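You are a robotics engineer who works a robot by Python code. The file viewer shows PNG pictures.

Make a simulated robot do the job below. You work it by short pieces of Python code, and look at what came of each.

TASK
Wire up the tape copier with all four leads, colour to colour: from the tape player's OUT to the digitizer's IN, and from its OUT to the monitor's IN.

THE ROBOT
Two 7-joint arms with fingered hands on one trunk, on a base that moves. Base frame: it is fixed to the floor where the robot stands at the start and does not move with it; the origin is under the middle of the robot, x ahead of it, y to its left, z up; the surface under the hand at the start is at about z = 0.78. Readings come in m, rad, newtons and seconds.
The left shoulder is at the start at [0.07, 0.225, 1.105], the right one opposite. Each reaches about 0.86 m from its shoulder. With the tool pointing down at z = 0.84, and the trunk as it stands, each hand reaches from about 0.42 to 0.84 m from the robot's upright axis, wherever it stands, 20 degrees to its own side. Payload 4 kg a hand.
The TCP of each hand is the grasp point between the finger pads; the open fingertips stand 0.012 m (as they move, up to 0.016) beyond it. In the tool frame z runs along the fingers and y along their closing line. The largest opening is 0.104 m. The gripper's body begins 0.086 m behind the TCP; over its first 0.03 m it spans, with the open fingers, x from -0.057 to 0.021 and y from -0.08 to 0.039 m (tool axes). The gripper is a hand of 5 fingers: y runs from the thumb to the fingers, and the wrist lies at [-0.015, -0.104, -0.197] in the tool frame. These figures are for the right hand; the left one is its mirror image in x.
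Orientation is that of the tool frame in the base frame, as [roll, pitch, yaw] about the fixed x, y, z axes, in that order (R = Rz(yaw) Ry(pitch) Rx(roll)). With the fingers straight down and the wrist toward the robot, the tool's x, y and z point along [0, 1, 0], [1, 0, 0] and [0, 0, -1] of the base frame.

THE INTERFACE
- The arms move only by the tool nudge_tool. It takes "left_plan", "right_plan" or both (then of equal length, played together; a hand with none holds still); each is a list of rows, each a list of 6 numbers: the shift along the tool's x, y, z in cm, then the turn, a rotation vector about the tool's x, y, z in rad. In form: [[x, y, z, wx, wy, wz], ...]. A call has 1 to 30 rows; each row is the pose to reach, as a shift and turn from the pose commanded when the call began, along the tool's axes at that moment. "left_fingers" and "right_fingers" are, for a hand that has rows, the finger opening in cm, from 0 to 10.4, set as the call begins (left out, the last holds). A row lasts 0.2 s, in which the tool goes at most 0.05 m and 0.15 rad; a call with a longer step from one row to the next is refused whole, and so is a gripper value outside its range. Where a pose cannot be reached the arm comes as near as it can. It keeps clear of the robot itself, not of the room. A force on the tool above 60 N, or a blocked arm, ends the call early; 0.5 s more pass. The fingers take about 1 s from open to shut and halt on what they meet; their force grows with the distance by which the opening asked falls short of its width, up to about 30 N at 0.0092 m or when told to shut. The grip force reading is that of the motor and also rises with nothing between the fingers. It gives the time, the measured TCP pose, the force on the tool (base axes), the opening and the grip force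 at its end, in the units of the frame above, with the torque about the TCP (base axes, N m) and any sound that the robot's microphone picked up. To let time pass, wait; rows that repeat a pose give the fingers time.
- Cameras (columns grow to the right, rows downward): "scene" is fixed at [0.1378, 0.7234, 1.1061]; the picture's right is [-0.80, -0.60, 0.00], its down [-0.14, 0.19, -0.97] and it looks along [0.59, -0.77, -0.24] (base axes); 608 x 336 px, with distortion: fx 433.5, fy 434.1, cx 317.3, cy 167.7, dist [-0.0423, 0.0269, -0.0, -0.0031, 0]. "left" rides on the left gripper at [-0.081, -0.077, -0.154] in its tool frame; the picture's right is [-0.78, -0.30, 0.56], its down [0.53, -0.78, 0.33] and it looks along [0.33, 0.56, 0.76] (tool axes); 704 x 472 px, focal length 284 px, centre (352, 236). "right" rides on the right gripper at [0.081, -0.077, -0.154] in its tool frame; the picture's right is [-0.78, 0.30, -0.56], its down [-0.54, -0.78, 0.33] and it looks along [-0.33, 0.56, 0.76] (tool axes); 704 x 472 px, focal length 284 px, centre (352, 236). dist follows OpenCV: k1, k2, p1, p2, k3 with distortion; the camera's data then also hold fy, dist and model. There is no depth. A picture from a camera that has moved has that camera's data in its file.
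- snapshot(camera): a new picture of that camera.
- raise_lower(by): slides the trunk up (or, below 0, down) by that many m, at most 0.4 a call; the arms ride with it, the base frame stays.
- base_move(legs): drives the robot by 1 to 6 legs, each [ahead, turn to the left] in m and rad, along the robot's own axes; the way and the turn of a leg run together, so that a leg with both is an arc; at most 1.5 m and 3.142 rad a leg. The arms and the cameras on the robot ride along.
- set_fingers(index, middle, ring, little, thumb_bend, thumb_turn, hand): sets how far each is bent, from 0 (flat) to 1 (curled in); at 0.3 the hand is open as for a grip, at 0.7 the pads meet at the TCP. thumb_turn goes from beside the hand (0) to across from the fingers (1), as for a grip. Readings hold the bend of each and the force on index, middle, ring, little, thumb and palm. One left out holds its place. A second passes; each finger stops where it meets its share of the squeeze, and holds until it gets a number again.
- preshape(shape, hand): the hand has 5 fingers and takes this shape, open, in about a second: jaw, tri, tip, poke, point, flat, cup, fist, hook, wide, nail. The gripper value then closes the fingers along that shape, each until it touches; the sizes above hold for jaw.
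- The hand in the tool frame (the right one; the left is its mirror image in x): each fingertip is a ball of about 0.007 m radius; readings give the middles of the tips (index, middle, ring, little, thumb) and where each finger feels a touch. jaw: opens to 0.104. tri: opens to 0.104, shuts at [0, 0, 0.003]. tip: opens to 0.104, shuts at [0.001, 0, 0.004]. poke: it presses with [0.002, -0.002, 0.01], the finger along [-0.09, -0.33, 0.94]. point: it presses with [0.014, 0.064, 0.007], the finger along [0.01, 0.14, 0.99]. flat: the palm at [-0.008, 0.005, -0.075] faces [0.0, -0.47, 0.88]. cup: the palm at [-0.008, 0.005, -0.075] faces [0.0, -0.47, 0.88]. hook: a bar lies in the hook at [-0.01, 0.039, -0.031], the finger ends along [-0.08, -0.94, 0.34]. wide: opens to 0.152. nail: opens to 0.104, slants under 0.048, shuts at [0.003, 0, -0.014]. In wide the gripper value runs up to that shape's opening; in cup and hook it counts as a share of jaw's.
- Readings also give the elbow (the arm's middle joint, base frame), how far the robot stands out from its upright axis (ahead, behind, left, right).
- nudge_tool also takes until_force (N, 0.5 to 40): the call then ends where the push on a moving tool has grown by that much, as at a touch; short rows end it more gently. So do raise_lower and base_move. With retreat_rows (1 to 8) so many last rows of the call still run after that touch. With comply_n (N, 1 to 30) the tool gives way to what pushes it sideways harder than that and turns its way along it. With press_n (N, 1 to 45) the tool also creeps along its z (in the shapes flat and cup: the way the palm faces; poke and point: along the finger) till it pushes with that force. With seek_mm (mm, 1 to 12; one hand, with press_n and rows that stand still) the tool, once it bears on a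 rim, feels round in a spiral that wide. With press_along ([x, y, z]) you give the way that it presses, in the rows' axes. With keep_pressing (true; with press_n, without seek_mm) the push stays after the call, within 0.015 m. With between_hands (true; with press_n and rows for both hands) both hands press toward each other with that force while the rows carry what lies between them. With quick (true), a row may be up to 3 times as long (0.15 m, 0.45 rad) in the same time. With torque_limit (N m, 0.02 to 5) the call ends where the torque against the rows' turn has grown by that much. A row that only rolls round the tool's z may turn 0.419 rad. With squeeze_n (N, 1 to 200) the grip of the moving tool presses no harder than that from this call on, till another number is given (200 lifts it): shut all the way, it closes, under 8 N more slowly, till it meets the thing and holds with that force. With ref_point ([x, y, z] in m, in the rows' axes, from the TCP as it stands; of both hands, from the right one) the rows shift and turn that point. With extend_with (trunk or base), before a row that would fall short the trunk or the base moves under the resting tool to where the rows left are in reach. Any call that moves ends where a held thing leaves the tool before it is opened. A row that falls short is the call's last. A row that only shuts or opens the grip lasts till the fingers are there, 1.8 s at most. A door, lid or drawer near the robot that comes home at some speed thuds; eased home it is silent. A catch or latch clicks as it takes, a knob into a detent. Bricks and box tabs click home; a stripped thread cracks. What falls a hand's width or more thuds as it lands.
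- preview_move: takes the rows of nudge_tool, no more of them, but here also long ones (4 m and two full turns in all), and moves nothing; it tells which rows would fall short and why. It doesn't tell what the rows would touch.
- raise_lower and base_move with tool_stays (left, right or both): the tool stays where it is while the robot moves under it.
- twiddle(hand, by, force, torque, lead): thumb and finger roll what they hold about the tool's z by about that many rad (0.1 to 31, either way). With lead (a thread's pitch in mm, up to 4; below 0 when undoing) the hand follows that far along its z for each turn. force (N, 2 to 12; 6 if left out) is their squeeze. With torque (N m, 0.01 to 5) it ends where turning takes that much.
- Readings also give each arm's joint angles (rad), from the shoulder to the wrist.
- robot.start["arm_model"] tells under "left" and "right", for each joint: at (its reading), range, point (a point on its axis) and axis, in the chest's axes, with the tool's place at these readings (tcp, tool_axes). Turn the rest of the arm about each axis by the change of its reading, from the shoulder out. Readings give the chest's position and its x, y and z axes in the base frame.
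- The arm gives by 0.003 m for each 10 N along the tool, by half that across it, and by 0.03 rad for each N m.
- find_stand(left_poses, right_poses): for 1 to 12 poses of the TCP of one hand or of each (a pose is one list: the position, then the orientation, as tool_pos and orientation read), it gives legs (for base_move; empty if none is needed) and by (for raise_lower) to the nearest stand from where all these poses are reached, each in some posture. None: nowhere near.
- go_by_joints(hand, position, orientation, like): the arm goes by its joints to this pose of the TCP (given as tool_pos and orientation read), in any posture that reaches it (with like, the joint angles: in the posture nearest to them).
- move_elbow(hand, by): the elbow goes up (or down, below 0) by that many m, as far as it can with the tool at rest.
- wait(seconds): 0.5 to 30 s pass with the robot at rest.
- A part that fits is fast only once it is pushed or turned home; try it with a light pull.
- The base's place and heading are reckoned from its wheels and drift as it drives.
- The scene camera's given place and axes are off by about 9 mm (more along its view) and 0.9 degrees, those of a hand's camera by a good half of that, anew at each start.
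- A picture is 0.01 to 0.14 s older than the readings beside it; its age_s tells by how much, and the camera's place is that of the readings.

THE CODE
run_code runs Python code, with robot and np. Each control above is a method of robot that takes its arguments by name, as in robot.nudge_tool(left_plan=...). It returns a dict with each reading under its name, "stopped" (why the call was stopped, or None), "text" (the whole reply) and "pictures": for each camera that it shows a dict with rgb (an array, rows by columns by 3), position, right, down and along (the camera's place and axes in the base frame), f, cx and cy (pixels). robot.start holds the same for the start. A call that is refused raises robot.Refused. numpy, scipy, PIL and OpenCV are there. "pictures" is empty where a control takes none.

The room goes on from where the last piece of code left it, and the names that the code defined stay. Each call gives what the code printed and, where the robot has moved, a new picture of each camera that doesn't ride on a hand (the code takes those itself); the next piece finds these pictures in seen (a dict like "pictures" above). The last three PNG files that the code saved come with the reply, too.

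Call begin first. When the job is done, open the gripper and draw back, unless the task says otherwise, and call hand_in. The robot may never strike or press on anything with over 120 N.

Request:
begin()

```text
The code runs in /workdir/runs/start0.
clock: 0.0
left_tool_pos: [0.5877, 0.2362, 1.0949]
left_orientation: [3.141, 0.0, 1.57]
left_contact_force: [0.1, -0.2, 0.5]
left_torque: [0.0, 0.01, 0.01]
left_opening: 0.1035
left_finger_force: 0.0
left_shape: jaw
left_bend: [0.3, 0.3, 0.3, 0.3, 0.3, 0.97]
left_finger forces: [0.0, 0.0, 0.1, 0.0, 0.0, 0.0]
left_fingertips: [[-0.0061, 0.0587, 0.0029], [0.0111, 0.0593, 0.0043], [0.0281, 0.0597, -0.0004], [0.043, 0.0571, -0.019], [0.0001, -0.0598, 0.0022]]
left_joint angles: [1.424, 0.681, -0.726, 1.689, 0.993, -1.866, 0.661]
left_elbow: [0.3354, 0.4193, 1.0794]
right_tool_pos: [0.532, -0.272, 1.1149]
right_orientation: [3.14, 0.0, 1.569]
right_contact_force: [0.7, -0.1, -0.2]
right_torque: [-0.01, -0.02, 0.03]
right_opening: 0.1034
right_finger_force: 0.1
right_shape: jaw
right_bend: [0.3, 0.3, 0.3, 0.3, 0.3, 0.97]
right_finger forces: [0.0, 0.0, 0.1, 0.0, 0.0, 0.0]
right_fingertips: [[0.0065, 0.0581, 0.0038], [-0.0109, 0.0588, 0.0035], [-0.0276, 0.0589, 0.0005], [-0.0432, 0.0567, -0.0186], [0.0006, -0.059, 0.0019]]
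right_joint angles: [1.491, 0.883, -0.757, 1.848, -1.95, 1.874, -2.419]
right_elbow: [0.29, -0.4701, 1.104]
trunk travel left (down, up): [-0.6, 0.34]
robot x, y, heading: [0.0004, 0.0007, -0.002]
stands out: [0.664, 0.27, 0.504, 0.552]
chest position: [-0.0002, -0.0002, 1.1049]
chest axes: [[1.0, 0.0, -0.0002], [0.0, 1.0, 0.0], [0.0002, 0.0, 1.0]]
at 0 s; pictures: scene
```

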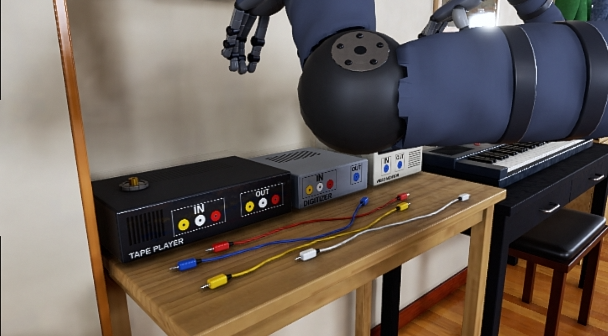

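```python
from PIL import Image
import cv2, json
print(robot.start.keys())
def save(p,name,scale=1):
    im=Image.fromarray(p['rgb'])
    if scale!=1: im=im.resize((int(im.width*scale),int(im.height*scale)),Image.LANCZOS)
    im.save(name)
for c in ['scene','left','right']:
    r=robot.snapshot(camera=c)
    p=r['pictures'][c]
    print(c,{k:v for k,v in p.items() if k!='rgb'})
    save(p,c+'.png',2)
print(robot.start['arm_model'])
```

```text
dict_keys(['stopped', 'text', 'clock', 'left_tool_pos', 'left_orientation', 'left_contact_force', 'left_torque', 'left_opening', 'left_finger_force', 'left_shape', 'left_bend', 'left_finger forces', 'left_fingertips', 'left_joint angles', 'left_elbow', 'right_tool_pos', 'right_orientation', 'right_contact_force', 'right_torque', 'right_opening', 'right_finger_force', 'right_shape', 'right_bend', 'right_finger forces', 'right_fingertips', 'right_joint angles', 'right_elbow', 'trunk travel left (down, up)', 'robot x, y, heading', 'stands out', 'chest position', 'chest axes', 'pictures', 'arm_model'])
scene {'position': array([0.1378, 0.7234, 1.1061]), 'right': array([-0.7972, -0.6037,  0.    ]), 'down': array([-0.1443,  0.1906, -0.971 ]), 'along': array([ 0.5862, -0.7741, -0.2391]), 'f': 433.5, 'cx': 317.3, 'cy': 167.7, 'fy': 434.1, 'dist': array([-0.0423,  0.0269, -0.    , -0.0031,  0.    ]), 'model': 'radial', 'age_s': 0.11}
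left {'position': array([0.5101, 0.154 , 1.249 ]), 'right': array([-0.298 , -0.7764, -0.5553]), 'down': array([-0.7761,  0.5358, -0.3325]), 'along': array([ 0.5557,  0.3319, -0.7622]), 'f': 283.6, 'cx': 352.0, 'cy': 236.0, 'age_s': 0.095}
right {'position': array([ 0.4545, -0.1912,  1.2686]), 'right': array([ 0.2961, -0.7756,  0.5574]), 'down': array([-0.7765, -0.5353, -0.3323]), 'along': array([ 0.5562, -0.3344, -0.7609]), 'f': 283.6, 'cx': 352.0, 'cy': 236.0, 'age_s': 0.118}
{'left': {'at': [1.42367, 0.67998, -0.72693, 1.68965, 0.99239, -1.86576, 0.66131], 'range': [[-1.15192, 2.96706], [-0.40143, 2.56563], [-2.56563, 2.56563], [0.03491, 2.51327], [-2.86234, 2.86234], [-2.00713, 2.00713], [-3.00197, 3.00197]], 'point': [[0.0698, 0.155, 0.0001], [0.0698, 0.225, 0.0001], [0.1459, 0.2873, -0.0112], [0.3341, 0.4222, -0.0239], [0.393, 0.3752, 0.0435], [0.4832, 0.2513, 0.1883], [0.5163, 0.2513, 0.1444]], 'axis': [[0.0, -1.0, 0.0], [0.1464, 0.0, 0.9892], [-0.7692, -0.6288, 0.1138], [0.3675, -0.5811, -0.7261], [-0.4279, 0.5876, -0.6868], [-0.4905, -0.7892, -0.3696], [-0.602, 0.0001, 0.7985]], 'slides': [False, False, False, False, False, False, False], 'tcp': [0.5877, 0.2363, -0.0089], 'tool_axes': [[0.0001, 1.0, -0.0001], [1.0, -0.0001, 0.0002], [0.0002, -0.0001, -1.0]]}, 'right': {'at': [1.49086, 0.88331, -0.758, 1.84865, -1.94936, 1.87431, -2.4185], 'range': [[-1.15192, 2.96706], [-0.40143, 2.56563], [-2.56563, 2.56563], [0.03491, 2.51327], [-2.86234, 2.86234], [-2.00713, 2.00713], [-3.00197, 3.00197]], 'point': [[0.0698, -0.155, 0.0001], [0.0698, -0.225, 0.0001], [0.1324, -0.3015, -0.0049], [0.2903, -0.4713, -0.003], [0.3445, -0.4211, 0.0662], [0.427, -0.288, 0.2073], [0.4601, -0.288, 0.1634]], 'axis': [[0.0, -1.0, 0.0], [-0.0797, 0.0, -0.9968], [0.6326, -0.7728, -0.0506],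 [-0.5047, -0.4609, 0.73], [0.3914, 0.6315, 0.6693], [-0.5285, 0.7497, -0.3983], [0.6019, 0.0001, -0.7985]], 'slides': [False, False, False, False, False, False, False], 'tcp': [0.5315, -0.273, 0.0101], 'tool_axes': [[-0.0002, 1.0, -0.0001], [1.0, 0.0002, 0.0001], [0.0001, -0.0001, -1.0]]}}
at 0 s; pictures: scene.png, left.png, right.png
```

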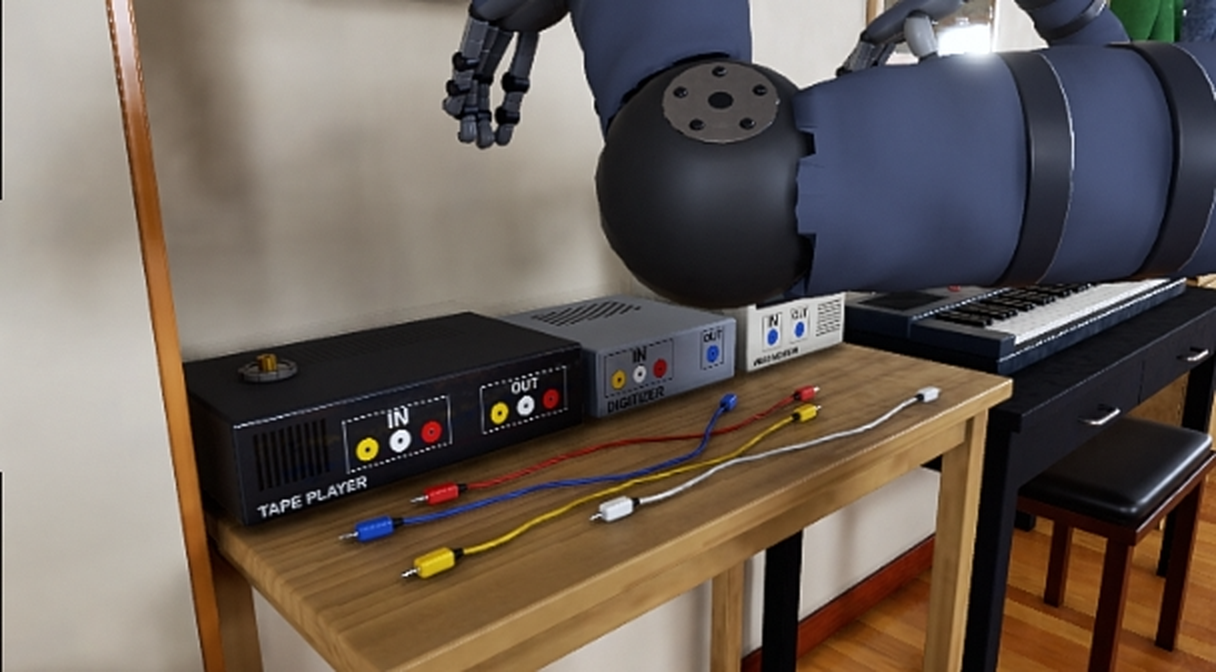

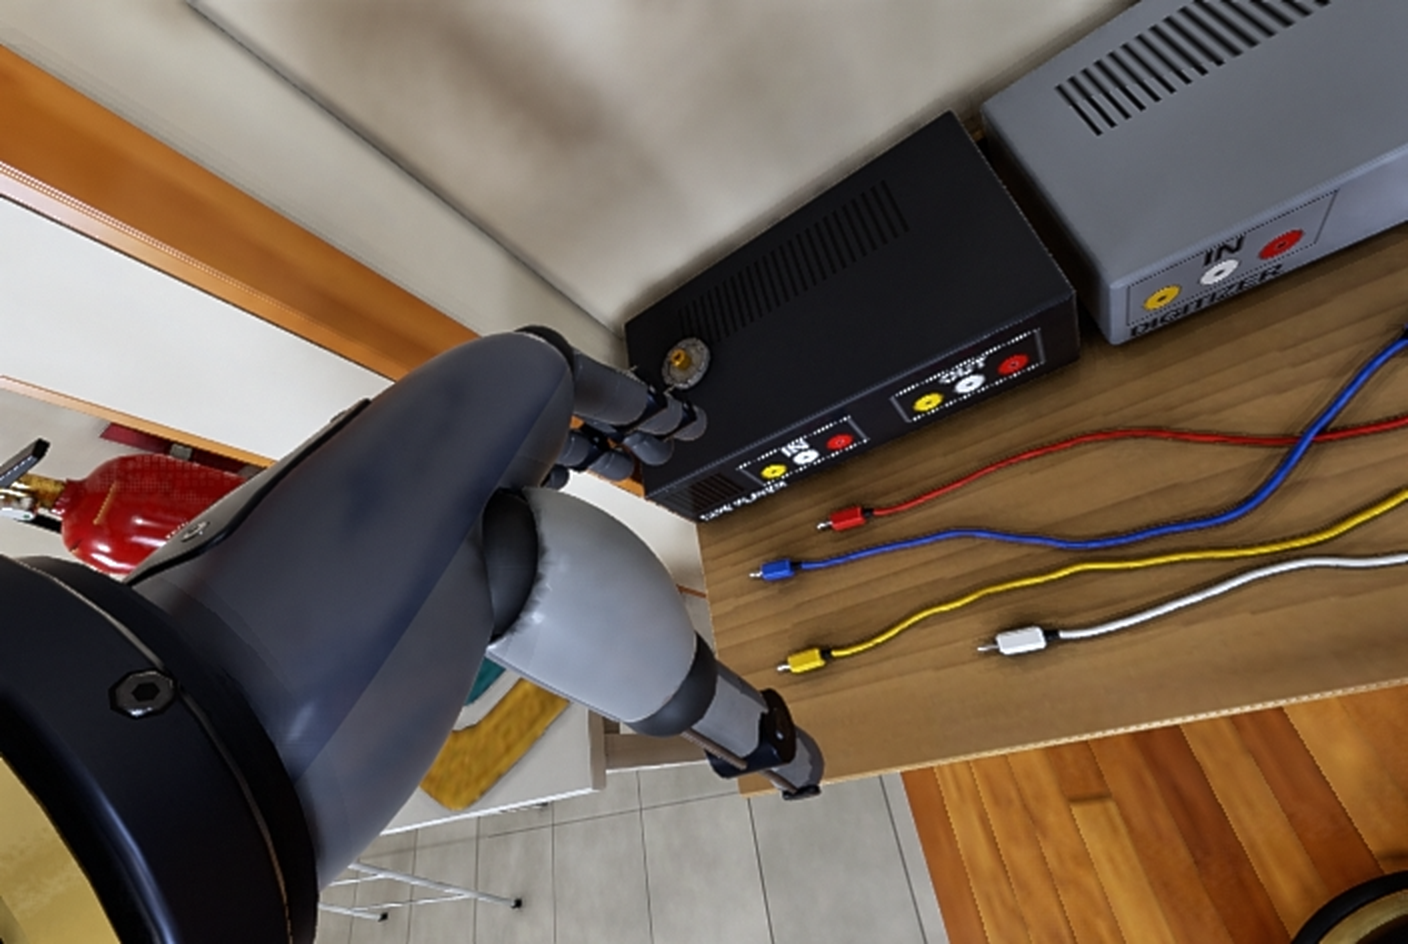

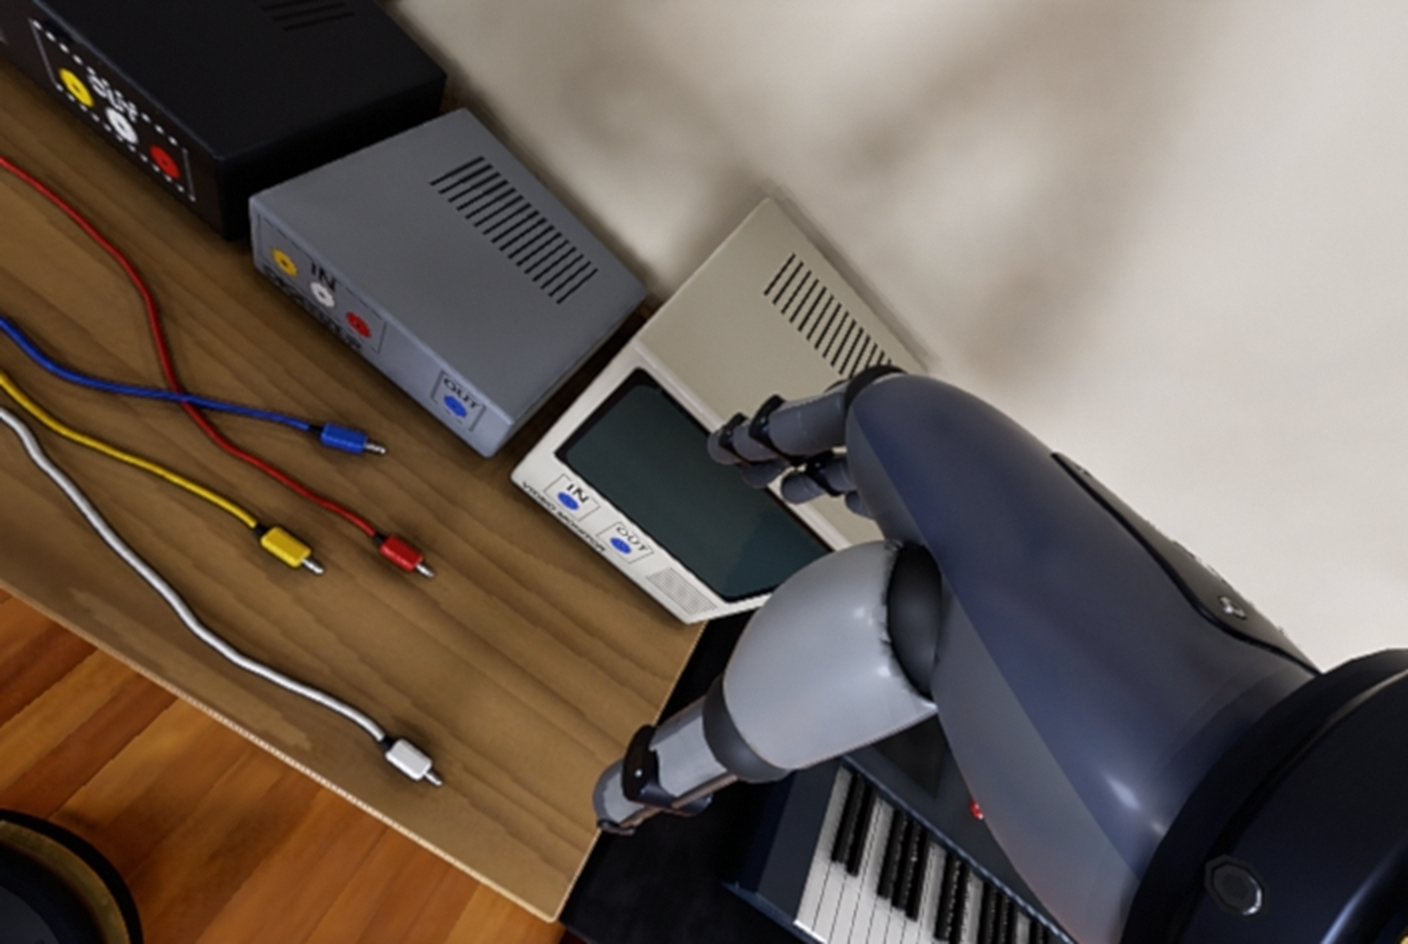

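```python
from scipy.spatial.transform import Rotation as Rot
from scipy.optimize import least_squares
np.set_printoptions(precision=4,suppress=True,linewidth=150)
def snap(c):
    r=robot.snapshot(camera=c)
    p=dict(r['pictures'][c])
    for h in ('left','right'):
        if h+'_tool_pos' in r:
            p[h+'_pos']=np.array(r[h+'_tool_pos']); p[h+'_ori']=np.array(r[h+'_orientation'])
    p['cam']=c
    return p
def ray(p,u,v):
    if 'dist' in p:
        K=np.array([[p['f'],0,p['cx']],[0,p['fy'],p['cy']],[0,0,1]])
        x,y=cv2.undistortPoints(np.array([[[u,v]]],float),K,np.array(p['dist']))[0,0]
    else:
        x=(u-p['cx'])/p['f']; y=(v-p['cy'])/p['f']
    d=x*np.array(p['right'])+y*np.array(p['down'])+np.array(p['along'])
    return np.array(p['position']),d/np.linalg.norm(d)
def proj(p,X):
    d=np.array(X)-p['position']
    x=d@p['right']/(d@p['along']); y=d@p['down']/(d@p['along'])
    if 'dist' in p:
        k1,k2,p1,p2,k3=p['dist']; r2=x*x+y*y; s=1+k1*r2+k2*r2*r2+k3*r2**3
        x,y=x*s+2*p1*x*y+p2*(r2+2*x*x), y*s+p1*(r2+2*y*y)+2*p2*x*y
        return np.array([x*p['f']+p['cx'],y*p['fy']+p['cy']])
    return np.array([x*p['f']+p['cx'],y*p['f']+p['cy']])
def onplane(p,u,v,axis,val):
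    o,d=ray(p,u,v); return o+d*(val-o[axis])/d[axis]
def tri(obs):
    A=np.zeros((3,3));b=np.zeros(3)
    for p,u,v in obs:
        o,d=ray(p,u,v); M=np.eye(3)-np.outer(d,d); A+=M;b+=M@o
    X=np.linalg.solve(A,b)
    return X,[np.round(proj(p,X)-[u,v],1) for p,u,v in obs]
S0=snap('scene');L0=snap('left');R0=snap('right')
print(L0.keys())
def h(u,v): return ((u+.5)/2-.5,(v+.5)/2-.5)
pts={
'tpY':[(S0,*h(499,412)),(L0,*h(928,402)),(R0,*h(74,86))],
'tpW':[(S0,*h(526,405)),(L0,*h(969,384)),(R0,*h(121,125))],
'tpR':[(S0,*h(551,398)),(L0,*h(1013,364)),(R0,*h(165,162))],
'dgY':[(S0,*h(618,380)),(L0,*h(1161,297)),(R0,*h(284,262))],
'dgW':[(S0,*h(640,374)),(L0,*h(1219,271)),(R0,*h(321,294))],
'dgR':[(S0,*h(660,368)),(L0,*h(1281,243)),(R0,*h(358,325))],
'dgB':[(S0,*h(712,354)),(R0,*h(455,405))],
'moB':[(S0,*h(772,336)),(R0,*h(568,501))],
'red1':[(S0,*h(441,494)),(L0,*h(848,518))],
'blue1':[(S0,*h(374,529)),(L0,*h(777,570))],
'yel1':[(S0,*h(434,562)),(L0,*h(806,660))],
'wh1':[(S0,*h(616,510)),(L0,*h(1021,641))],
'red2':[(S0,*h(806,394)),(R0,*h(401,553))],
'blue2':[(S0,*h(729,402)),(R0,*h(343,438))],
'yel2':[(S0,*h(805,413)),(R0,*h(285,546))],
'wh2':[(S0,*h(929,395)),(R0,*h(408,760))],
}
for k,o in pts.items(): print(k,*tri(o))
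```

```text
dict_keys(['position', 'right', 'down', 'along', 'f', 'cx', 'cy', 'age_s', 'rgb', 'cam'])
tpY [0.746  0.1435 0.8273] [array([ 1., -2.]), array([-3.1,  4.6]), array([7.2, 3. ])]
tpW [0.7401 0.1117 0.8274] [array([ 0.7, -2. ]), array([-2.9,  4.5]), array([6. , 2.6])]
tpR [0.7344 0.08   0.828 ] [array([ 0.7, -1.9]), array([-3.1,  4.6]), array([5.4, 2.2])]
dgY [ 0.7175 -0.0123  0.8291] [array([ 0.6, -2. ]), array([-4.1,  5.3]), array([4.2, 1.5])]
dgW [ 0.7109 -0.0437  0.83  ] [array([ 0.3, -2. ]), array([-3.9,  5.7]), array([3.8, 1.4])]
dgR [ 0.7052 -0.0751  0.8306] [array([ 0.2, -1.8]), array([-4. ,  5.7]), array([3.3, 1. ])]
dgB [ 0.6888 -0.1597  0.8286] [array([-0.6, -0.3]), array([-0.2,  1. ])]
moB [ 0.6671 -0.2752  0.8317] [array([-0.4, -0.1]), array([-0.1,  0.6])]
red1 [0.7228 0.2448 0.7763] [array([0., 0.]), array([-0., -0.])]
blue1 [0.7135 0.326  0.7763] [array([-0.3, -0.1]), array([0.3, 0.1])]
yel1 [0.6289 0.3333 0.7769] [array([-0.5, -0.2]), array([0.4, 0.2])]
wh1 [0.5734 0.1769 0.7776] [array([-0.4, -0.1]), array([0.6, 0.3])]
red2 [ 0.5756 -0.1903  0.7908] [array([-1.3, -0.4]), array([-0.5,  2. ])]
blue2 [ 0.6329 -0.1083  0.791 ] [array([-0.9, -0.4]), array([-0.3,  1.5])]
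yel2 [ 0.5447 -0.1256  0.7908] [array([-1.3, -0.4]), array([-0.6,  2.1])]
wh2 [ 0.454  -0.2707  0.7915] [array([-1.6, -0.1]), array([-0.7,  3. ])]
at 0 s; pictures: none, as the robot has not moved
```

```python
ST={'r':robot.start}
def upd(r):
    if 'left_tool_pos' in r: ST['r']=r
    return r
def pose(hand,r=None):
    r=r or ST['r']
    return np.array(r[hand+'_tool_pos'],float),Rot.from_euler('xyz',r[hand+'_orientation']).as_matrix()
def snap(c):
    r=robot.snapshot(camera=c)
    p=dict(r['pictures'][c]); p['cam']=c
    p['left']=pose('left'); p['rightp']=pose('right'); p['tips']={h:np.array(ST['r'][h+'_fingertips']) for h in('left','right')}
    return p
def rows_to(hand,P,R,step=0.03,astep=0.12,n=None,frm=None):
    p0,R0=frm or pose(hand)
    s=R0.T@(np.array(P)-p0); w=Rot.from_matrix(R0.T@R).as_rotvec()
    if n is None: n=max(1,int(np.ceil(max(np.linalg.norm(s)/step,np.linalg.norm(w)/astep))))
    return [[float(x) for x in list(s*100*t)+list(w*t)] for t in np.arange(1,n+1)/n]
def show(r,hand):
    print(hand,'pos',np.array(r[hand+'_tool_pos']),'ori',np.array(r[hand+'_orientation']),'F',r[hand+'_contact_force'],'open',r[hand+'_opening'],'grip',r[hand+'_finger_force'],'q',r[hand+'_joint angles'],'stopped',r['stopped'])
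def nudge(hand,rows,fingers=None,**kw):
    a={hand+'_plan':rows}
    if fingers is not None: a[hand+'_fingers']=fingers
    return upd(robot.nudge_tool(**a,**kw))
Z=[0,0,0,0,0,0]
for hd in('left','right'):
    for sh in ('tri','nail','tip'):
        r=upd(robot.preshape(shape=sh,hand=hd))
        if hd=='right':
            print(sh,'open',r[hd+'_fingertips'],r[hd+'_bend'])
        r=nudge(hd,[Z]*3,fingers=1.6)
        if hd=='right':
            print(sh,'1.6',r[hd+'_fingertips'],r[hd+'_bend'],r[hd+'_opening'])
            save(snap('right'),sh+'.png',1.5)
print(r['text'])
```

```text
tri open [[0.0096, 0.0584, 0.0027], [-0.0083, 0.0586, 0.0037], [-0.026, -0.0066, -0.0523], [-0.0365, -0.0092, -0.0559], [0.0006, -0.059, 0.0019]] [0.31, 0.3, 0.93, 0.93, 0.3, 0.97]
tri 1.6 [[0.009, 0.0162, 0.0039], [-0.0088, 0.0152, 0.0031], [-0.0246, -0.0071, -0.0552], [-0.0363, -0.0081, -0.0621], [-0.0001, -0.0163, 0.0026]] [0.63, 0.64, 0.95, 0.96, 0.64, 1.0] 0.0155
nail open [[0.002, 0.0571, 0.0034], [-0.0088, -0.004, -0.0456], [-0.0249, -0.0069, -0.0564], [-0.0363, -0.0081, -0.0621], [-0.0003, -0.0585, 0.0023]] [0.31, 0.92, 0.95, 0.96, 0.31, 0.97]
nail 1.6 [[0.0037, 0.0155, -0.0141], [-0.0092, -0.0041, -0.0473], [-0.0244, -0.0066, -0.0552], [-0.0355, -0.0089, -0.0619], [0.0032, -0.0158, -0.0152]] [0.73, 0.93, 0.95, 0.96, 0.5, 1.0] 0.0163
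tip open [[0.0002, 0.0549, 0.0025], [-0.0092, -0.0041, -0.0473], [-0.0244, -0.0066, -0.0552], [-0.0355, -0.0089, -0.0619], [0.0018, -0.0567, 0.0019]] [0.33, 0.93, 0.95, 0.96, 0.34, 0.98]
tip 1.6 [[0.0008, 0.0135, 0.0045], [-0.0092, -0.0041, -0.0473], [-0.0244, -0.0066, -0.0552], [-0.0366, -0.0081, -0.0616], [0.0004, -0.016, 0.0029]] [0.64, 0.93, 0.95, 0.96, 0.64, 1.0] 0.0151
clock: 19.2
left_tool_pos: [0.5877, 0.2362, 1.095]
left_orientation: [3.141, 0.0, 1.57]
left_contact_force: [0.9, 0.1, -0.3]
left_mean force: [-0.02, 0.12, 0.08]
left_torque: [-0.04, 0.01, -0.03]
left_opening: 0.0148
left_finger_force: 0.1
left_shape: tip
left_bend: [0.64, 0.93, 0.95, 0.96, 0.64, 1.0]
left_finger forces: [0.0, 0.0, 0.1, 0.0, 0.1, 0.0]
left_fingertips: [[-0.0005, 0.0143, 0.0038], [0.009, -0.0032, -0.0476], [0.0252, -0.0071, -0.0546], [0.037, -0.0081, -0.0618], [0.0005, -0.0154, 0.002]]
left_joint angles: [1.424, 0.681, -0.726, 1.689, 0.993, -1.866, 0.661]
left_elbow: [0.3354, 0.4193, 1.0794]
right_tool_pos: [0.532, -0.272, 1.1149]
right_orientation: [3.14, 0.0, 1.569]
right_contact_force: [0.0, 0.5, 0.1]
right_mean force: [-0.08, -0.01, -0.03]
right_torque: [-0.02, 0.02, 0.0]
right_opening: 0.0151
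right_finger_force: 0.2
right_shape: tip
right_bend: [0.64, 0.93, 0.95, 0.96, 0.64, 1.0]
right_finger forces: [0.0, 0.0, 0.0, 0.1, 0.1, 0.0]
right_fingertips: [[0.0008, 0.0135, 0.0045], [-0.0092, -0.0041, -0.0473], [-0.0244, -0.0066, -0.0552], [-0.0366, -0.0081, -0.0616], [0.0004, -0.016, 0.0029]]
right_joint angles: [1.491, 0.883, -0.757, 1.848, -1.95, 1.874, -2.419]
right_elbow: [0.2903, -0.4713, 1.1037]
right joints allow a turn about the tool's z of: [2.269, -0.524]
trunk travel left (down, up): [-0.6, 0.34]
robot x, y, heading: [0.0004, 0.0007, -0.002]
stands out: [0.63, 0.27, 0.504, 0.552]
chest position: [-0.0002, -0.0002, 1.1049]
chest axes: [[1.0, 0.0, -0.0002], [0.0, 1.0, 0.0], [0.0002, 0.0, 1.0]]
at 19 s; pictures: scene, tri.png, nail.png, tip.png
```

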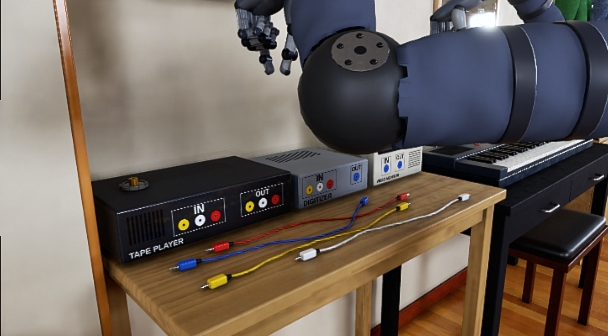

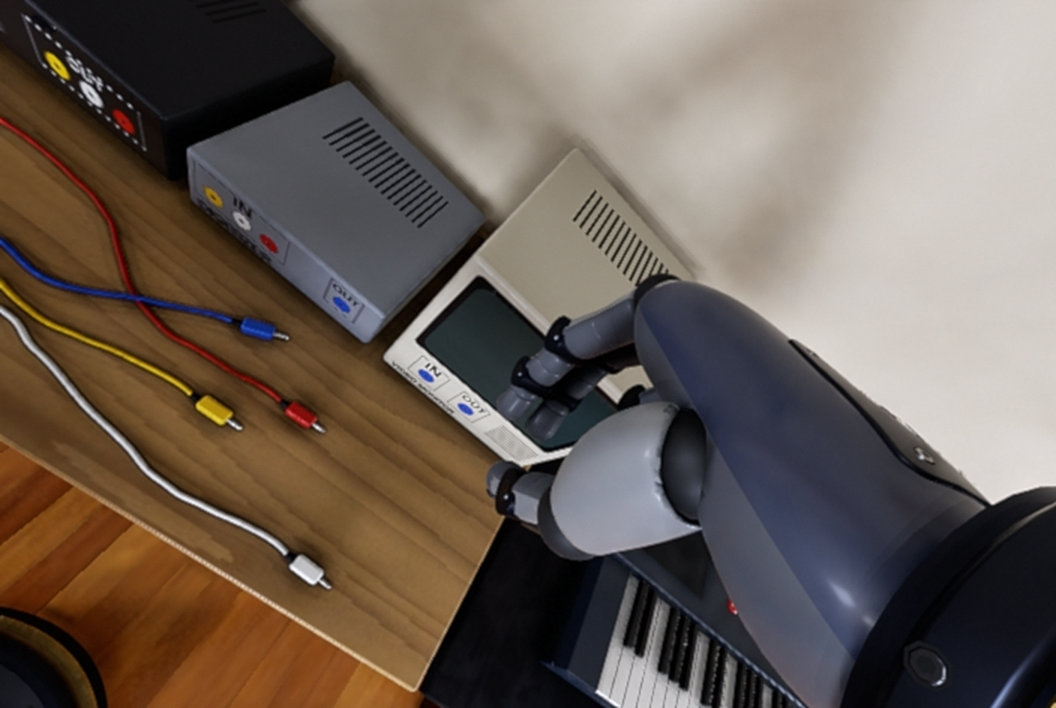

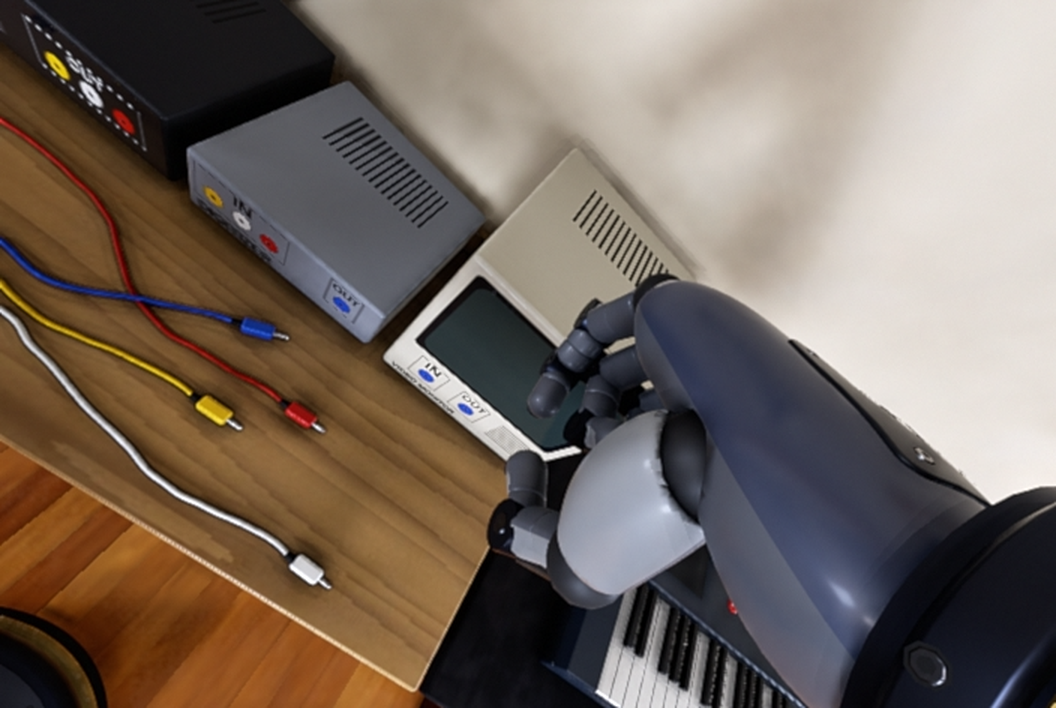

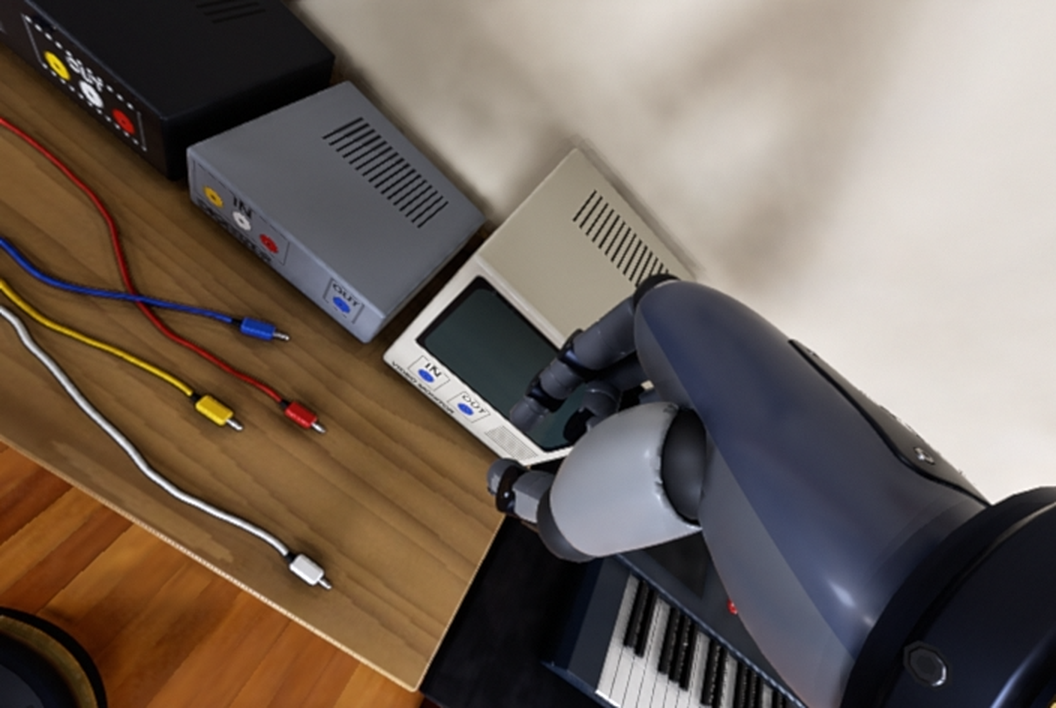

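```python
AM=robot.start['arm_model']
def chest(r=None):
    r=r or ST['r']; return np.array(r['chest position']),np.array(r['chest axes']).T
def fk(hand,q,ch=None,pts=False):
    m=AM[hand]; R=np.eye(3); t=np.zeros(3); P=[]
    for i in range(7):
        a=np.array(m['axis'][i]); p=np.array(m['point'][i])
        P.append(R@p+t)
        Ri=Rot.from_rotvec(a/np.linalg.norm(a)*(q[i]-m['at'][i])).as_matrix()
        t=t+R@(p-Ri@p); R=R@Ri
    c,C=ch or chest()
    out=(c+C@(R@np.array(m['tcp'])+t), C@R@np.array(m['tool_axes']).T)
    return out+([c+C@p for p in P],) if pts else out
def ik(hand,P,R,q0,ch=None,mw=0.01):
    rg=np.array(AM[hand]['range']); mid=rg.mean(1); hw=(rg[:,1]-rg[:,0])/2
    def f(q):
        p,r=fk(hand,q,ch)
        return np.r_[(p-P)*3,Rot.from_matrix(r@R.T).as_rotvec(),mw*((q-mid)/hw)**3]
    s=least_squares(f,np.clip(q0,rg[:,0]+.02,rg[:,1]-.02),bounds=(rg[:,0]+.01,rg[:,1]-.01))
    return s.x,np.linalg.norm(s.fun[:6])
def Rplug(hand,yaw,tilt):
    # plug axis horizontal at heading yaw; tilt: fingers lean from straight down toward the plug's tip
    a=np.array([np.cos(yaw),np.sin(yaw),0]); dn=np.array([0,0,-1.])
    z=dn*np.cos(tilt)+a*np.sin(tilt); x=a*np.cos(tilt)-dn*np.sin(tilt)
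    if hand=='left': x=-x
    return np.c_[x,np.cross(z,x),z]
rad=np.radians
rng=np.random.default_rng(0)
def allik(hand,P,R,ch=None,n=14):
    rg=np.array(AM[hand]['range']); out=[]
    for k in range(n):
        q0=np.array(ST['r'][hand+'_joint angles']) if k==0 else rng.uniform(rg[:,0],rg[:,1])
        q,e=ik(hand,np.array(P),R,q0,ch)
        if e<0.01 and not any(np.abs(q-o).max()<0.3 for o in out): out.append(q)
    return out
for hand,P,yaw in [('right',(0.70,0.11,0.83),-10.6),('right',(0.63,0.33,0.79),80),('right',(0.65,-0.27,0.83),-10.6),('left',(0.68,-0.04,0.83),-10.6),('left',(0.57,-0.19,0.79),-110),('left',(0.70,0.11,0.83),-10.6)]:
    for tilt in (20,45):
        print(hand,P,yaw,tilt)
        for q in allik(hand,P,Rplug(hand,rad(yaw),rad(tilt)),n=8):
            print('   ',q.round(2),'elbow',fk(hand,q,pts=True)[2][3].round(2))
```

```text
right (0.7, 0.11, 0.83) -10.6 20
right (0.7, 0.11, 0.83) -10.6 45
right (0.63, 0.33, 0.79) 80 20
right (0.63, 0.33, 0.79) 80 45
right (0.65, -0.27, 0.83) -10.6 20
    [ 1.67  0.43 -2.05  1.3  -1.95  1.61 -0.35] elbow [ 0.38 -0.35  1.13]
    [ 1.48  0.49 -1.73  1.3   0.95 -1.77  2.7 ] elbow [ 0.37 -0.36  1.08]
right (0.65, -0.27, 0.83) -10.6 45
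    [ 1.65  0.47 -2.15  1.56 -2.31  1.6   0.17] elbow [ 0.37 -0.36  1.12]
    [ 0.51 -0.04 -0.22  1.56 -0.82 -1.62  2.02] elbow [ 0.25 -0.21  0.83]
    [ 0.5  -0.11 -0.15  1.56  2.25  1.56 -1.17] elbow [ 0.24 -0.19  0.83]
left (0.68, -0.04, 0.83) -10.6 20
    [ 1.36 -0.34 -1.48  0.53  0.64 -1.67  2.37] elbow [0.37 0.1  1.04]
    [ 1.47 -0.35 -1.85  0.54 -2.09  1.59 -0.69] elbow [0.37 0.09 1.07]
left (0.68, -0.04, 0.83) -10.6 45
    [ 0.92 -0.24 -0.98  1.02 -0.35 -1.69  2.47] elbow [0.33 0.13 0.92]
    [ 0.79 -0.34 -0.71  1.02  2.48  1.61 -0.82] elbow [0.3 0.1 0.9]
    [ 1.5  -0.19 -2.01  1.02 -2.32  1.54 -0.08] elbow [0.39 0.14 1.08]
left (0.57, -0.19, 0.79) -110 20
    [ 1.16  0.   -1.41  1.25  0.78 -0.94  1.09] elbow [0.37 0.21 0.97]
left (0.57, -0.19, 0.79) -110 45
    [ 1.01  0.12 -1.29  1.24  1.08 -0.59  0.91] elbow [0.35 0.25 0.93]
    [ 1.22  0.14 -1.64  1.24 -1.94  0.38 -2.02] elbow [0.38 0.25 0.99]
left (0.7, 0.11, 0.83) -10.6 20
    [ 1.38  0.14 -1.54  1.03  0.71 -1.69  2.39] elbow [0.39 0.25 1.04]
    [ 0.87 -0.28 -0.23  1.03  2.44  1.69 -1.45] elbow [0.32 0.13 0.92]
    [ 1.59  0.1  -1.96  1.03 -2.04  1.51 -0.61] elbow [0.4  0.24 1.1 ]
left (0.7, 0.11, 0.83) -10.6 45
    [ 0.69 -0.02 -0.6   1.37 -0.53 -1.55  2.12] elbow [0.29 0.21 0.86]
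    [ 1.8   0.03 -2.46  1.37  1.04 -1.21 -2.99] elbow [0.39 0.22 1.17]
    [ 1.59  0.2  -2.09  1.37 -2.39  1.44 -0.03] elbow [0.4  0.27 1.1 ]
    [ 0.62 -0.15 -0.41  1.37  2.43  1.46 -1.15] elbow [0.27 0.17 0.85]
at 19 s; pictures: none, as the robot has not moved
```

```python
def go(hand,P,R,step=0.03,astep=0.12,fingers=None,check=True,**kw):
    rows=rows_to(hand,P,R,step,astep)
    if len(rows)>30: rows=rows_to(hand,P,R,n=30)
    if check:
        pv=robot.preview_move(**{hand+'_plan':rows})
        t=pv['text']
        if 'short' in t and 'no row' not in t.lower() and 'none' not in t.lower():
            print('PREVIEW:',t); 
            if check!='warn': raise RuntimeError('short')
    r=nudge(hand,rows,fingers,**kw)
    p,Rm=pose(hand)
    e=np.linalg.norm(p-P); ea=np.linalg.norm(Rot.from_matrix(Rm@R.T).as_rotvec())
    if r['stopped'] or e>0.003 or ea>0.02: print('  go:',hand,'err',(p-P).round(4),round(ea,3),r['stopped'])
    return r
pv=robot.preview_move(right_plan=rows_to('right',(0.52,-0.15,0.95),Rplug('right',rad(90),0)))
print(pv)
```

```text
{'stopped': None, 'text': 'every row is in reach\nright fingertips at the last pose, as now bent (base frame): [[0.533, -0.15, 0.946], [0.515, -0.16, 0.997], [0.512, -0.176, 1.005], [0.511, -0.187, 1.012], [0.503, -0.151, 0.947]]', 'every row is in reach': '', 'right fingertips at the last pose, as now bent (base frame)': [[0.533, -0.15, 0.946], [0.515, -0.16, 0.997], [0.512, -0.176, 1.005], [0.511, -0.187, 1.012], [0.503, -0.151, 0.947]], 'pictures': {}}
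at 19 s; pictures: scene
```

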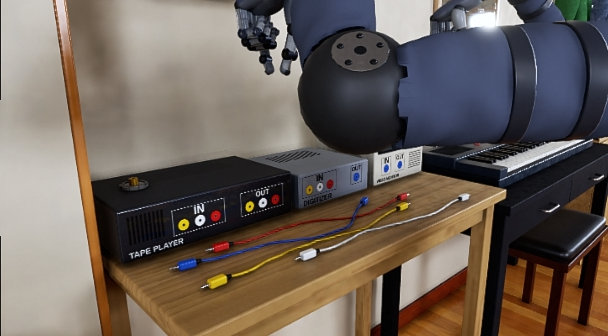

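```python
def go(hand,P,R,step=0.03,astep=0.12,fingers=None,check=True,**kw):
    P=np.array(P,float)
    rows=rows_to(hand,P,R,step,astep)
    if len(rows)>30: rows=rows_to(hand,P,R,n=30)
    if check:
        t=robot.preview_move(**{hand+'_plan':rows})['text']
        if not t.startswith('every row is in reach'):
            print('PREVIEW:',t)
            if check!='warn': raise RuntimeError('short')
    r=nudge(hand,rows,fingers,**kw)
    p,Rm=pose(hand)
    e=np.linalg.norm(p-P); ea=np.linalg.norm(Rot.from_matrix(Rm@R.T).as_rotvec())
    if r['stopped'] or e>0.003 or ea>0.02: print('  go:',hand,'err',(p-P).round(4),round(ea,3),r['stopped'])
    return r
def Ry(a): return Rot.from_euler('y',rad(a)).as_matrix()
def Rx(a): return Rot.from_euler('x',rad(a)).as_matrix()
def Rz(a): return Rot.from_euler('z',rad(a)).as_matrix()
RD=Rplug('right',rad(90),0)
CR=[]
r=go('right',(0.53,-0.2,0.95),RD); show(r,'right'); CR.append(snap('right'))
r=go('right',(0.57,-0.15,0.86),Ry(-20)@RD); show(r,'right'); CR.append(snap('right'))
r=go('right',(0.58,-0.12,0.84),Rplug('right',rad(50),rad(15))); show(r,'right'); CR.append(snap('right'))
for i,p in enumerate(CR): save(p,f'cr{i}.png',2)
```

```text
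go: right err [-0.002  -0.0002 -0.0034] 0.002 None
right pos [ 0.528  -0.2002  0.9466] ori [3.14  0.    1.569] F [-0.1, -0.2, -0.2] open 0.0158 grip 0.1 q [1.19, 0.881, -0.99, 2.091, -2.222, 1.611, -2.135] stopped None
  go: right err [ 0.0003 -0.0009  0.0033] 0.003 None
right pos [ 0.5703 -0.1509  0.8633] ori [ 2.793 -0.001  1.574] F [-1.1, 0.4, 0.5] open 0.0158 grip 0.2 q [1.121, 0.824, -1.377, 2.1, -2.864, 1.309, -1.782] stopped None
right pos [ 0.5802 -0.1194  0.8395] ori [-3.138 -0.257  0.87 ] F [-0.7, 0.0, 0.5] open 0.0158 grip 0.0 q [1.147, 0.567, -1.309, 1.857, -2.595, 1.681, -1.213] stopped None
at 24 s; pictures: scene, cr0.png, cr1.png, cr2.png
```

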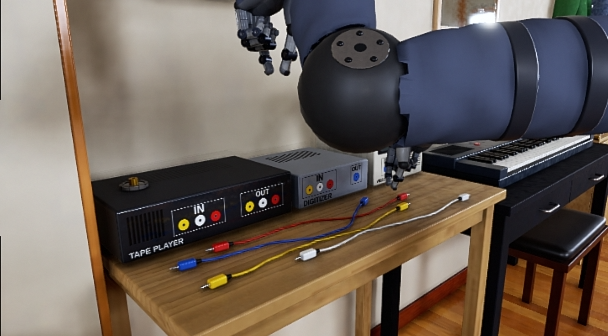

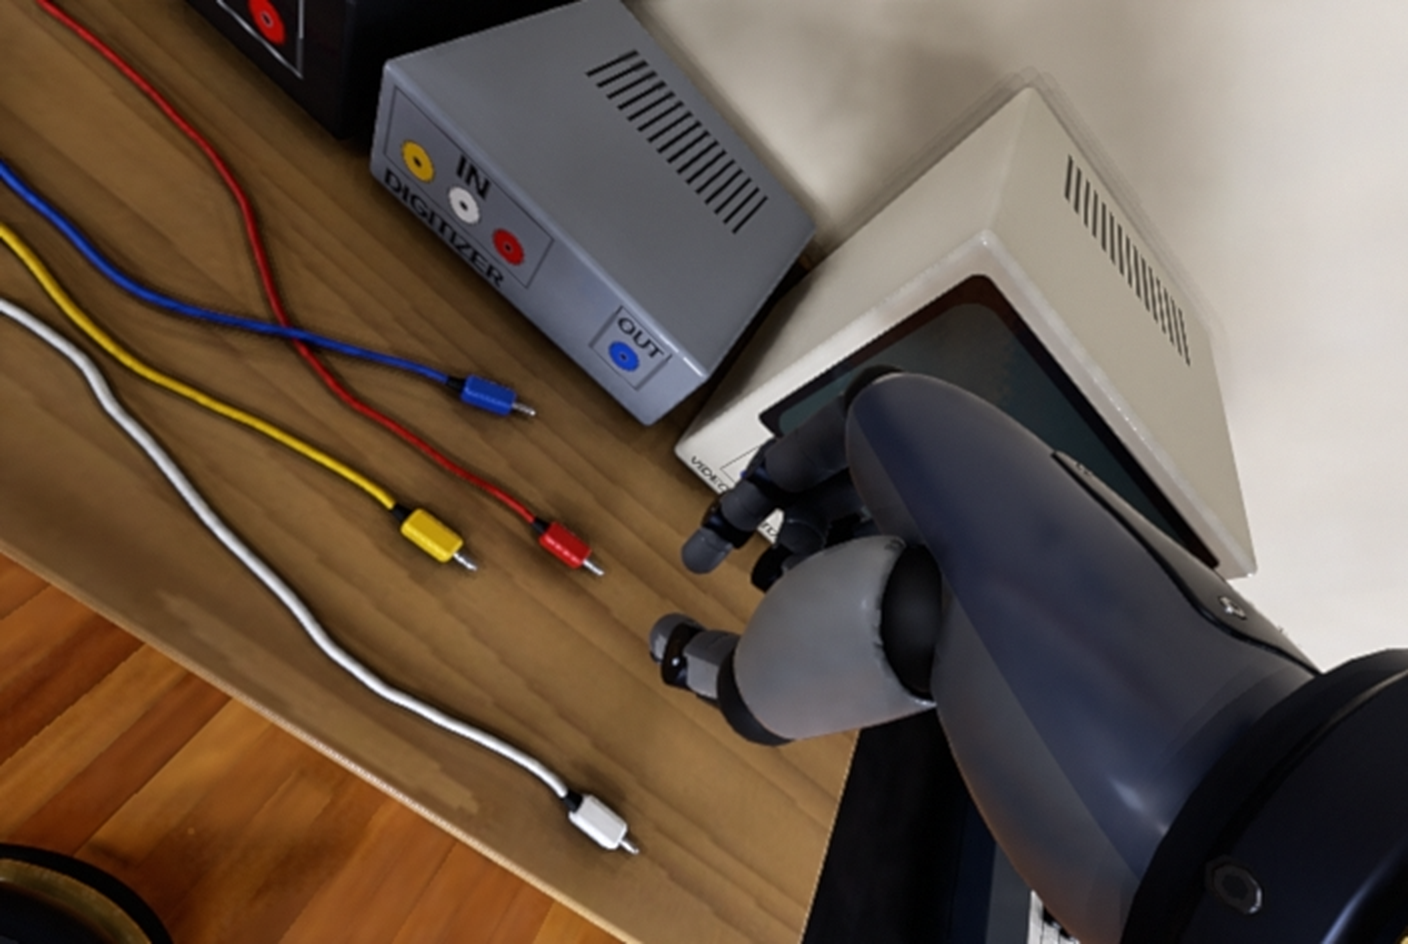

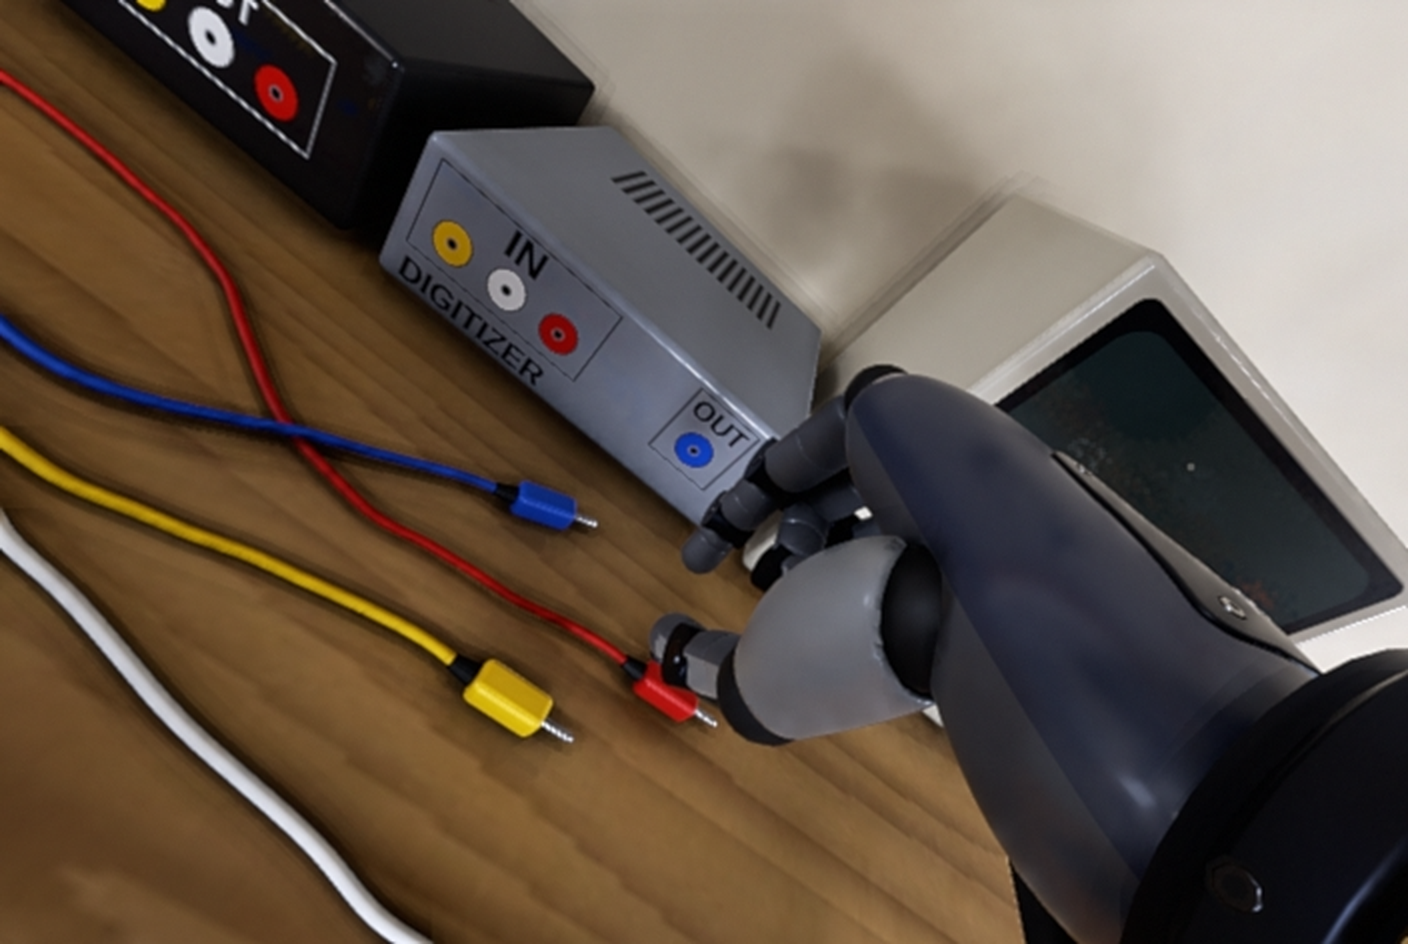

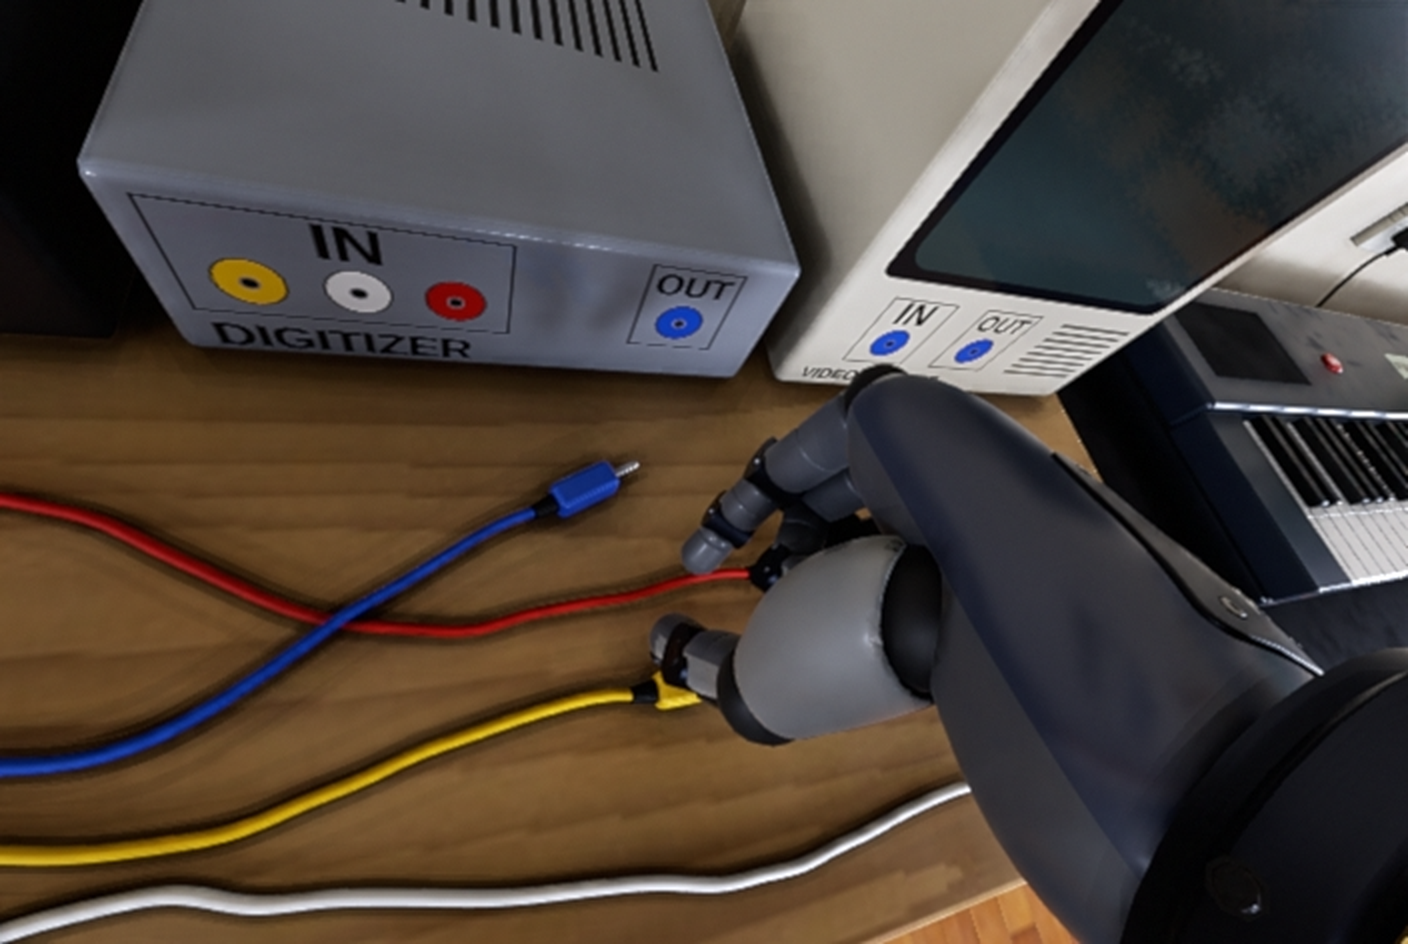

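```python
def look(c,w=0.6):
    upd(robot.wait(seconds=w)); return snap(c)
CR=[look('right')]
for P,R in [((0.60,-0.16,0.84),Rplug('right',rad(-10),rad(30))),((0.59,-0.26,0.84),Rplug('right',rad(-10),rad(50))),((0.56,-0.22,0.86),Rplug('right',rad(20),rad(40))),((0.57,-0.12,0.87),Ry(-15)@Rplug('right',rad(70),0)),((0.52,-0.2,0.95),RD)]:
    r=go('right',P,R); CR.append(look('right')); show(ST['r'],'right')
for i in (1,2,3): save(CR[i],f'cr{i}.png',2)
```

```text
right pos [ 0.6007 -0.1597  0.8404] ori [ 3.141 -0.528 -0.172] F [-0.3, -0.9, 0.8] open 0.0158 grip 0.1 q [1.457, 0.34, -1.731, 1.546, -2.246, 1.955, -0.051] stopped None
  go: right err [-0.0019 -0.0037  0.0027] 0.005 None
right pos [ 0.5893 -0.2626  0.8414] ori [-3.141 -0.867 -0.175] F [0.5, -0.8, 0.5] open 0.0158 grip 0.1 q [1.581, 0.576, -2.07, 1.841, -2.459, 1.813, 0.309] stopped None
  go: right err [-0.001   0.0027 -0.002 ] 0.01 None
right pos [ 0.5594 -0.2177  0.858 ] ori [ 3.138 -0.707  0.351] F [0.7, 0.1, -0.4] open 0.0158 grip 0.0 q [1.737, 0.735, -2.155, 2.126, -2.573, 1.531, -0.052] stopped None
right pos [ 0.5707 -0.1206  0.8714] ori [ 2.899 -0.089  1.23 ] F [-0.6, 0.7, -0.6] open 0.0158 grip 0.0 q [1.946, 0.433, -2.251, 2.0, -2.377, 1.281, -0.916] stopped None
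right pos [ 0.5203 -0.1988  0.9504] ori [-3.138  0.001  1.574] F [0.0, 0.7, 0.3] open 0.0158 grip 0.0 q [2.197, 0.881, -2.178, 2.115, -1.934, 1.056, -1.812] stopped None
at 36 s; pictures: scene, cr1.png, cr2.png, cr3.png
```

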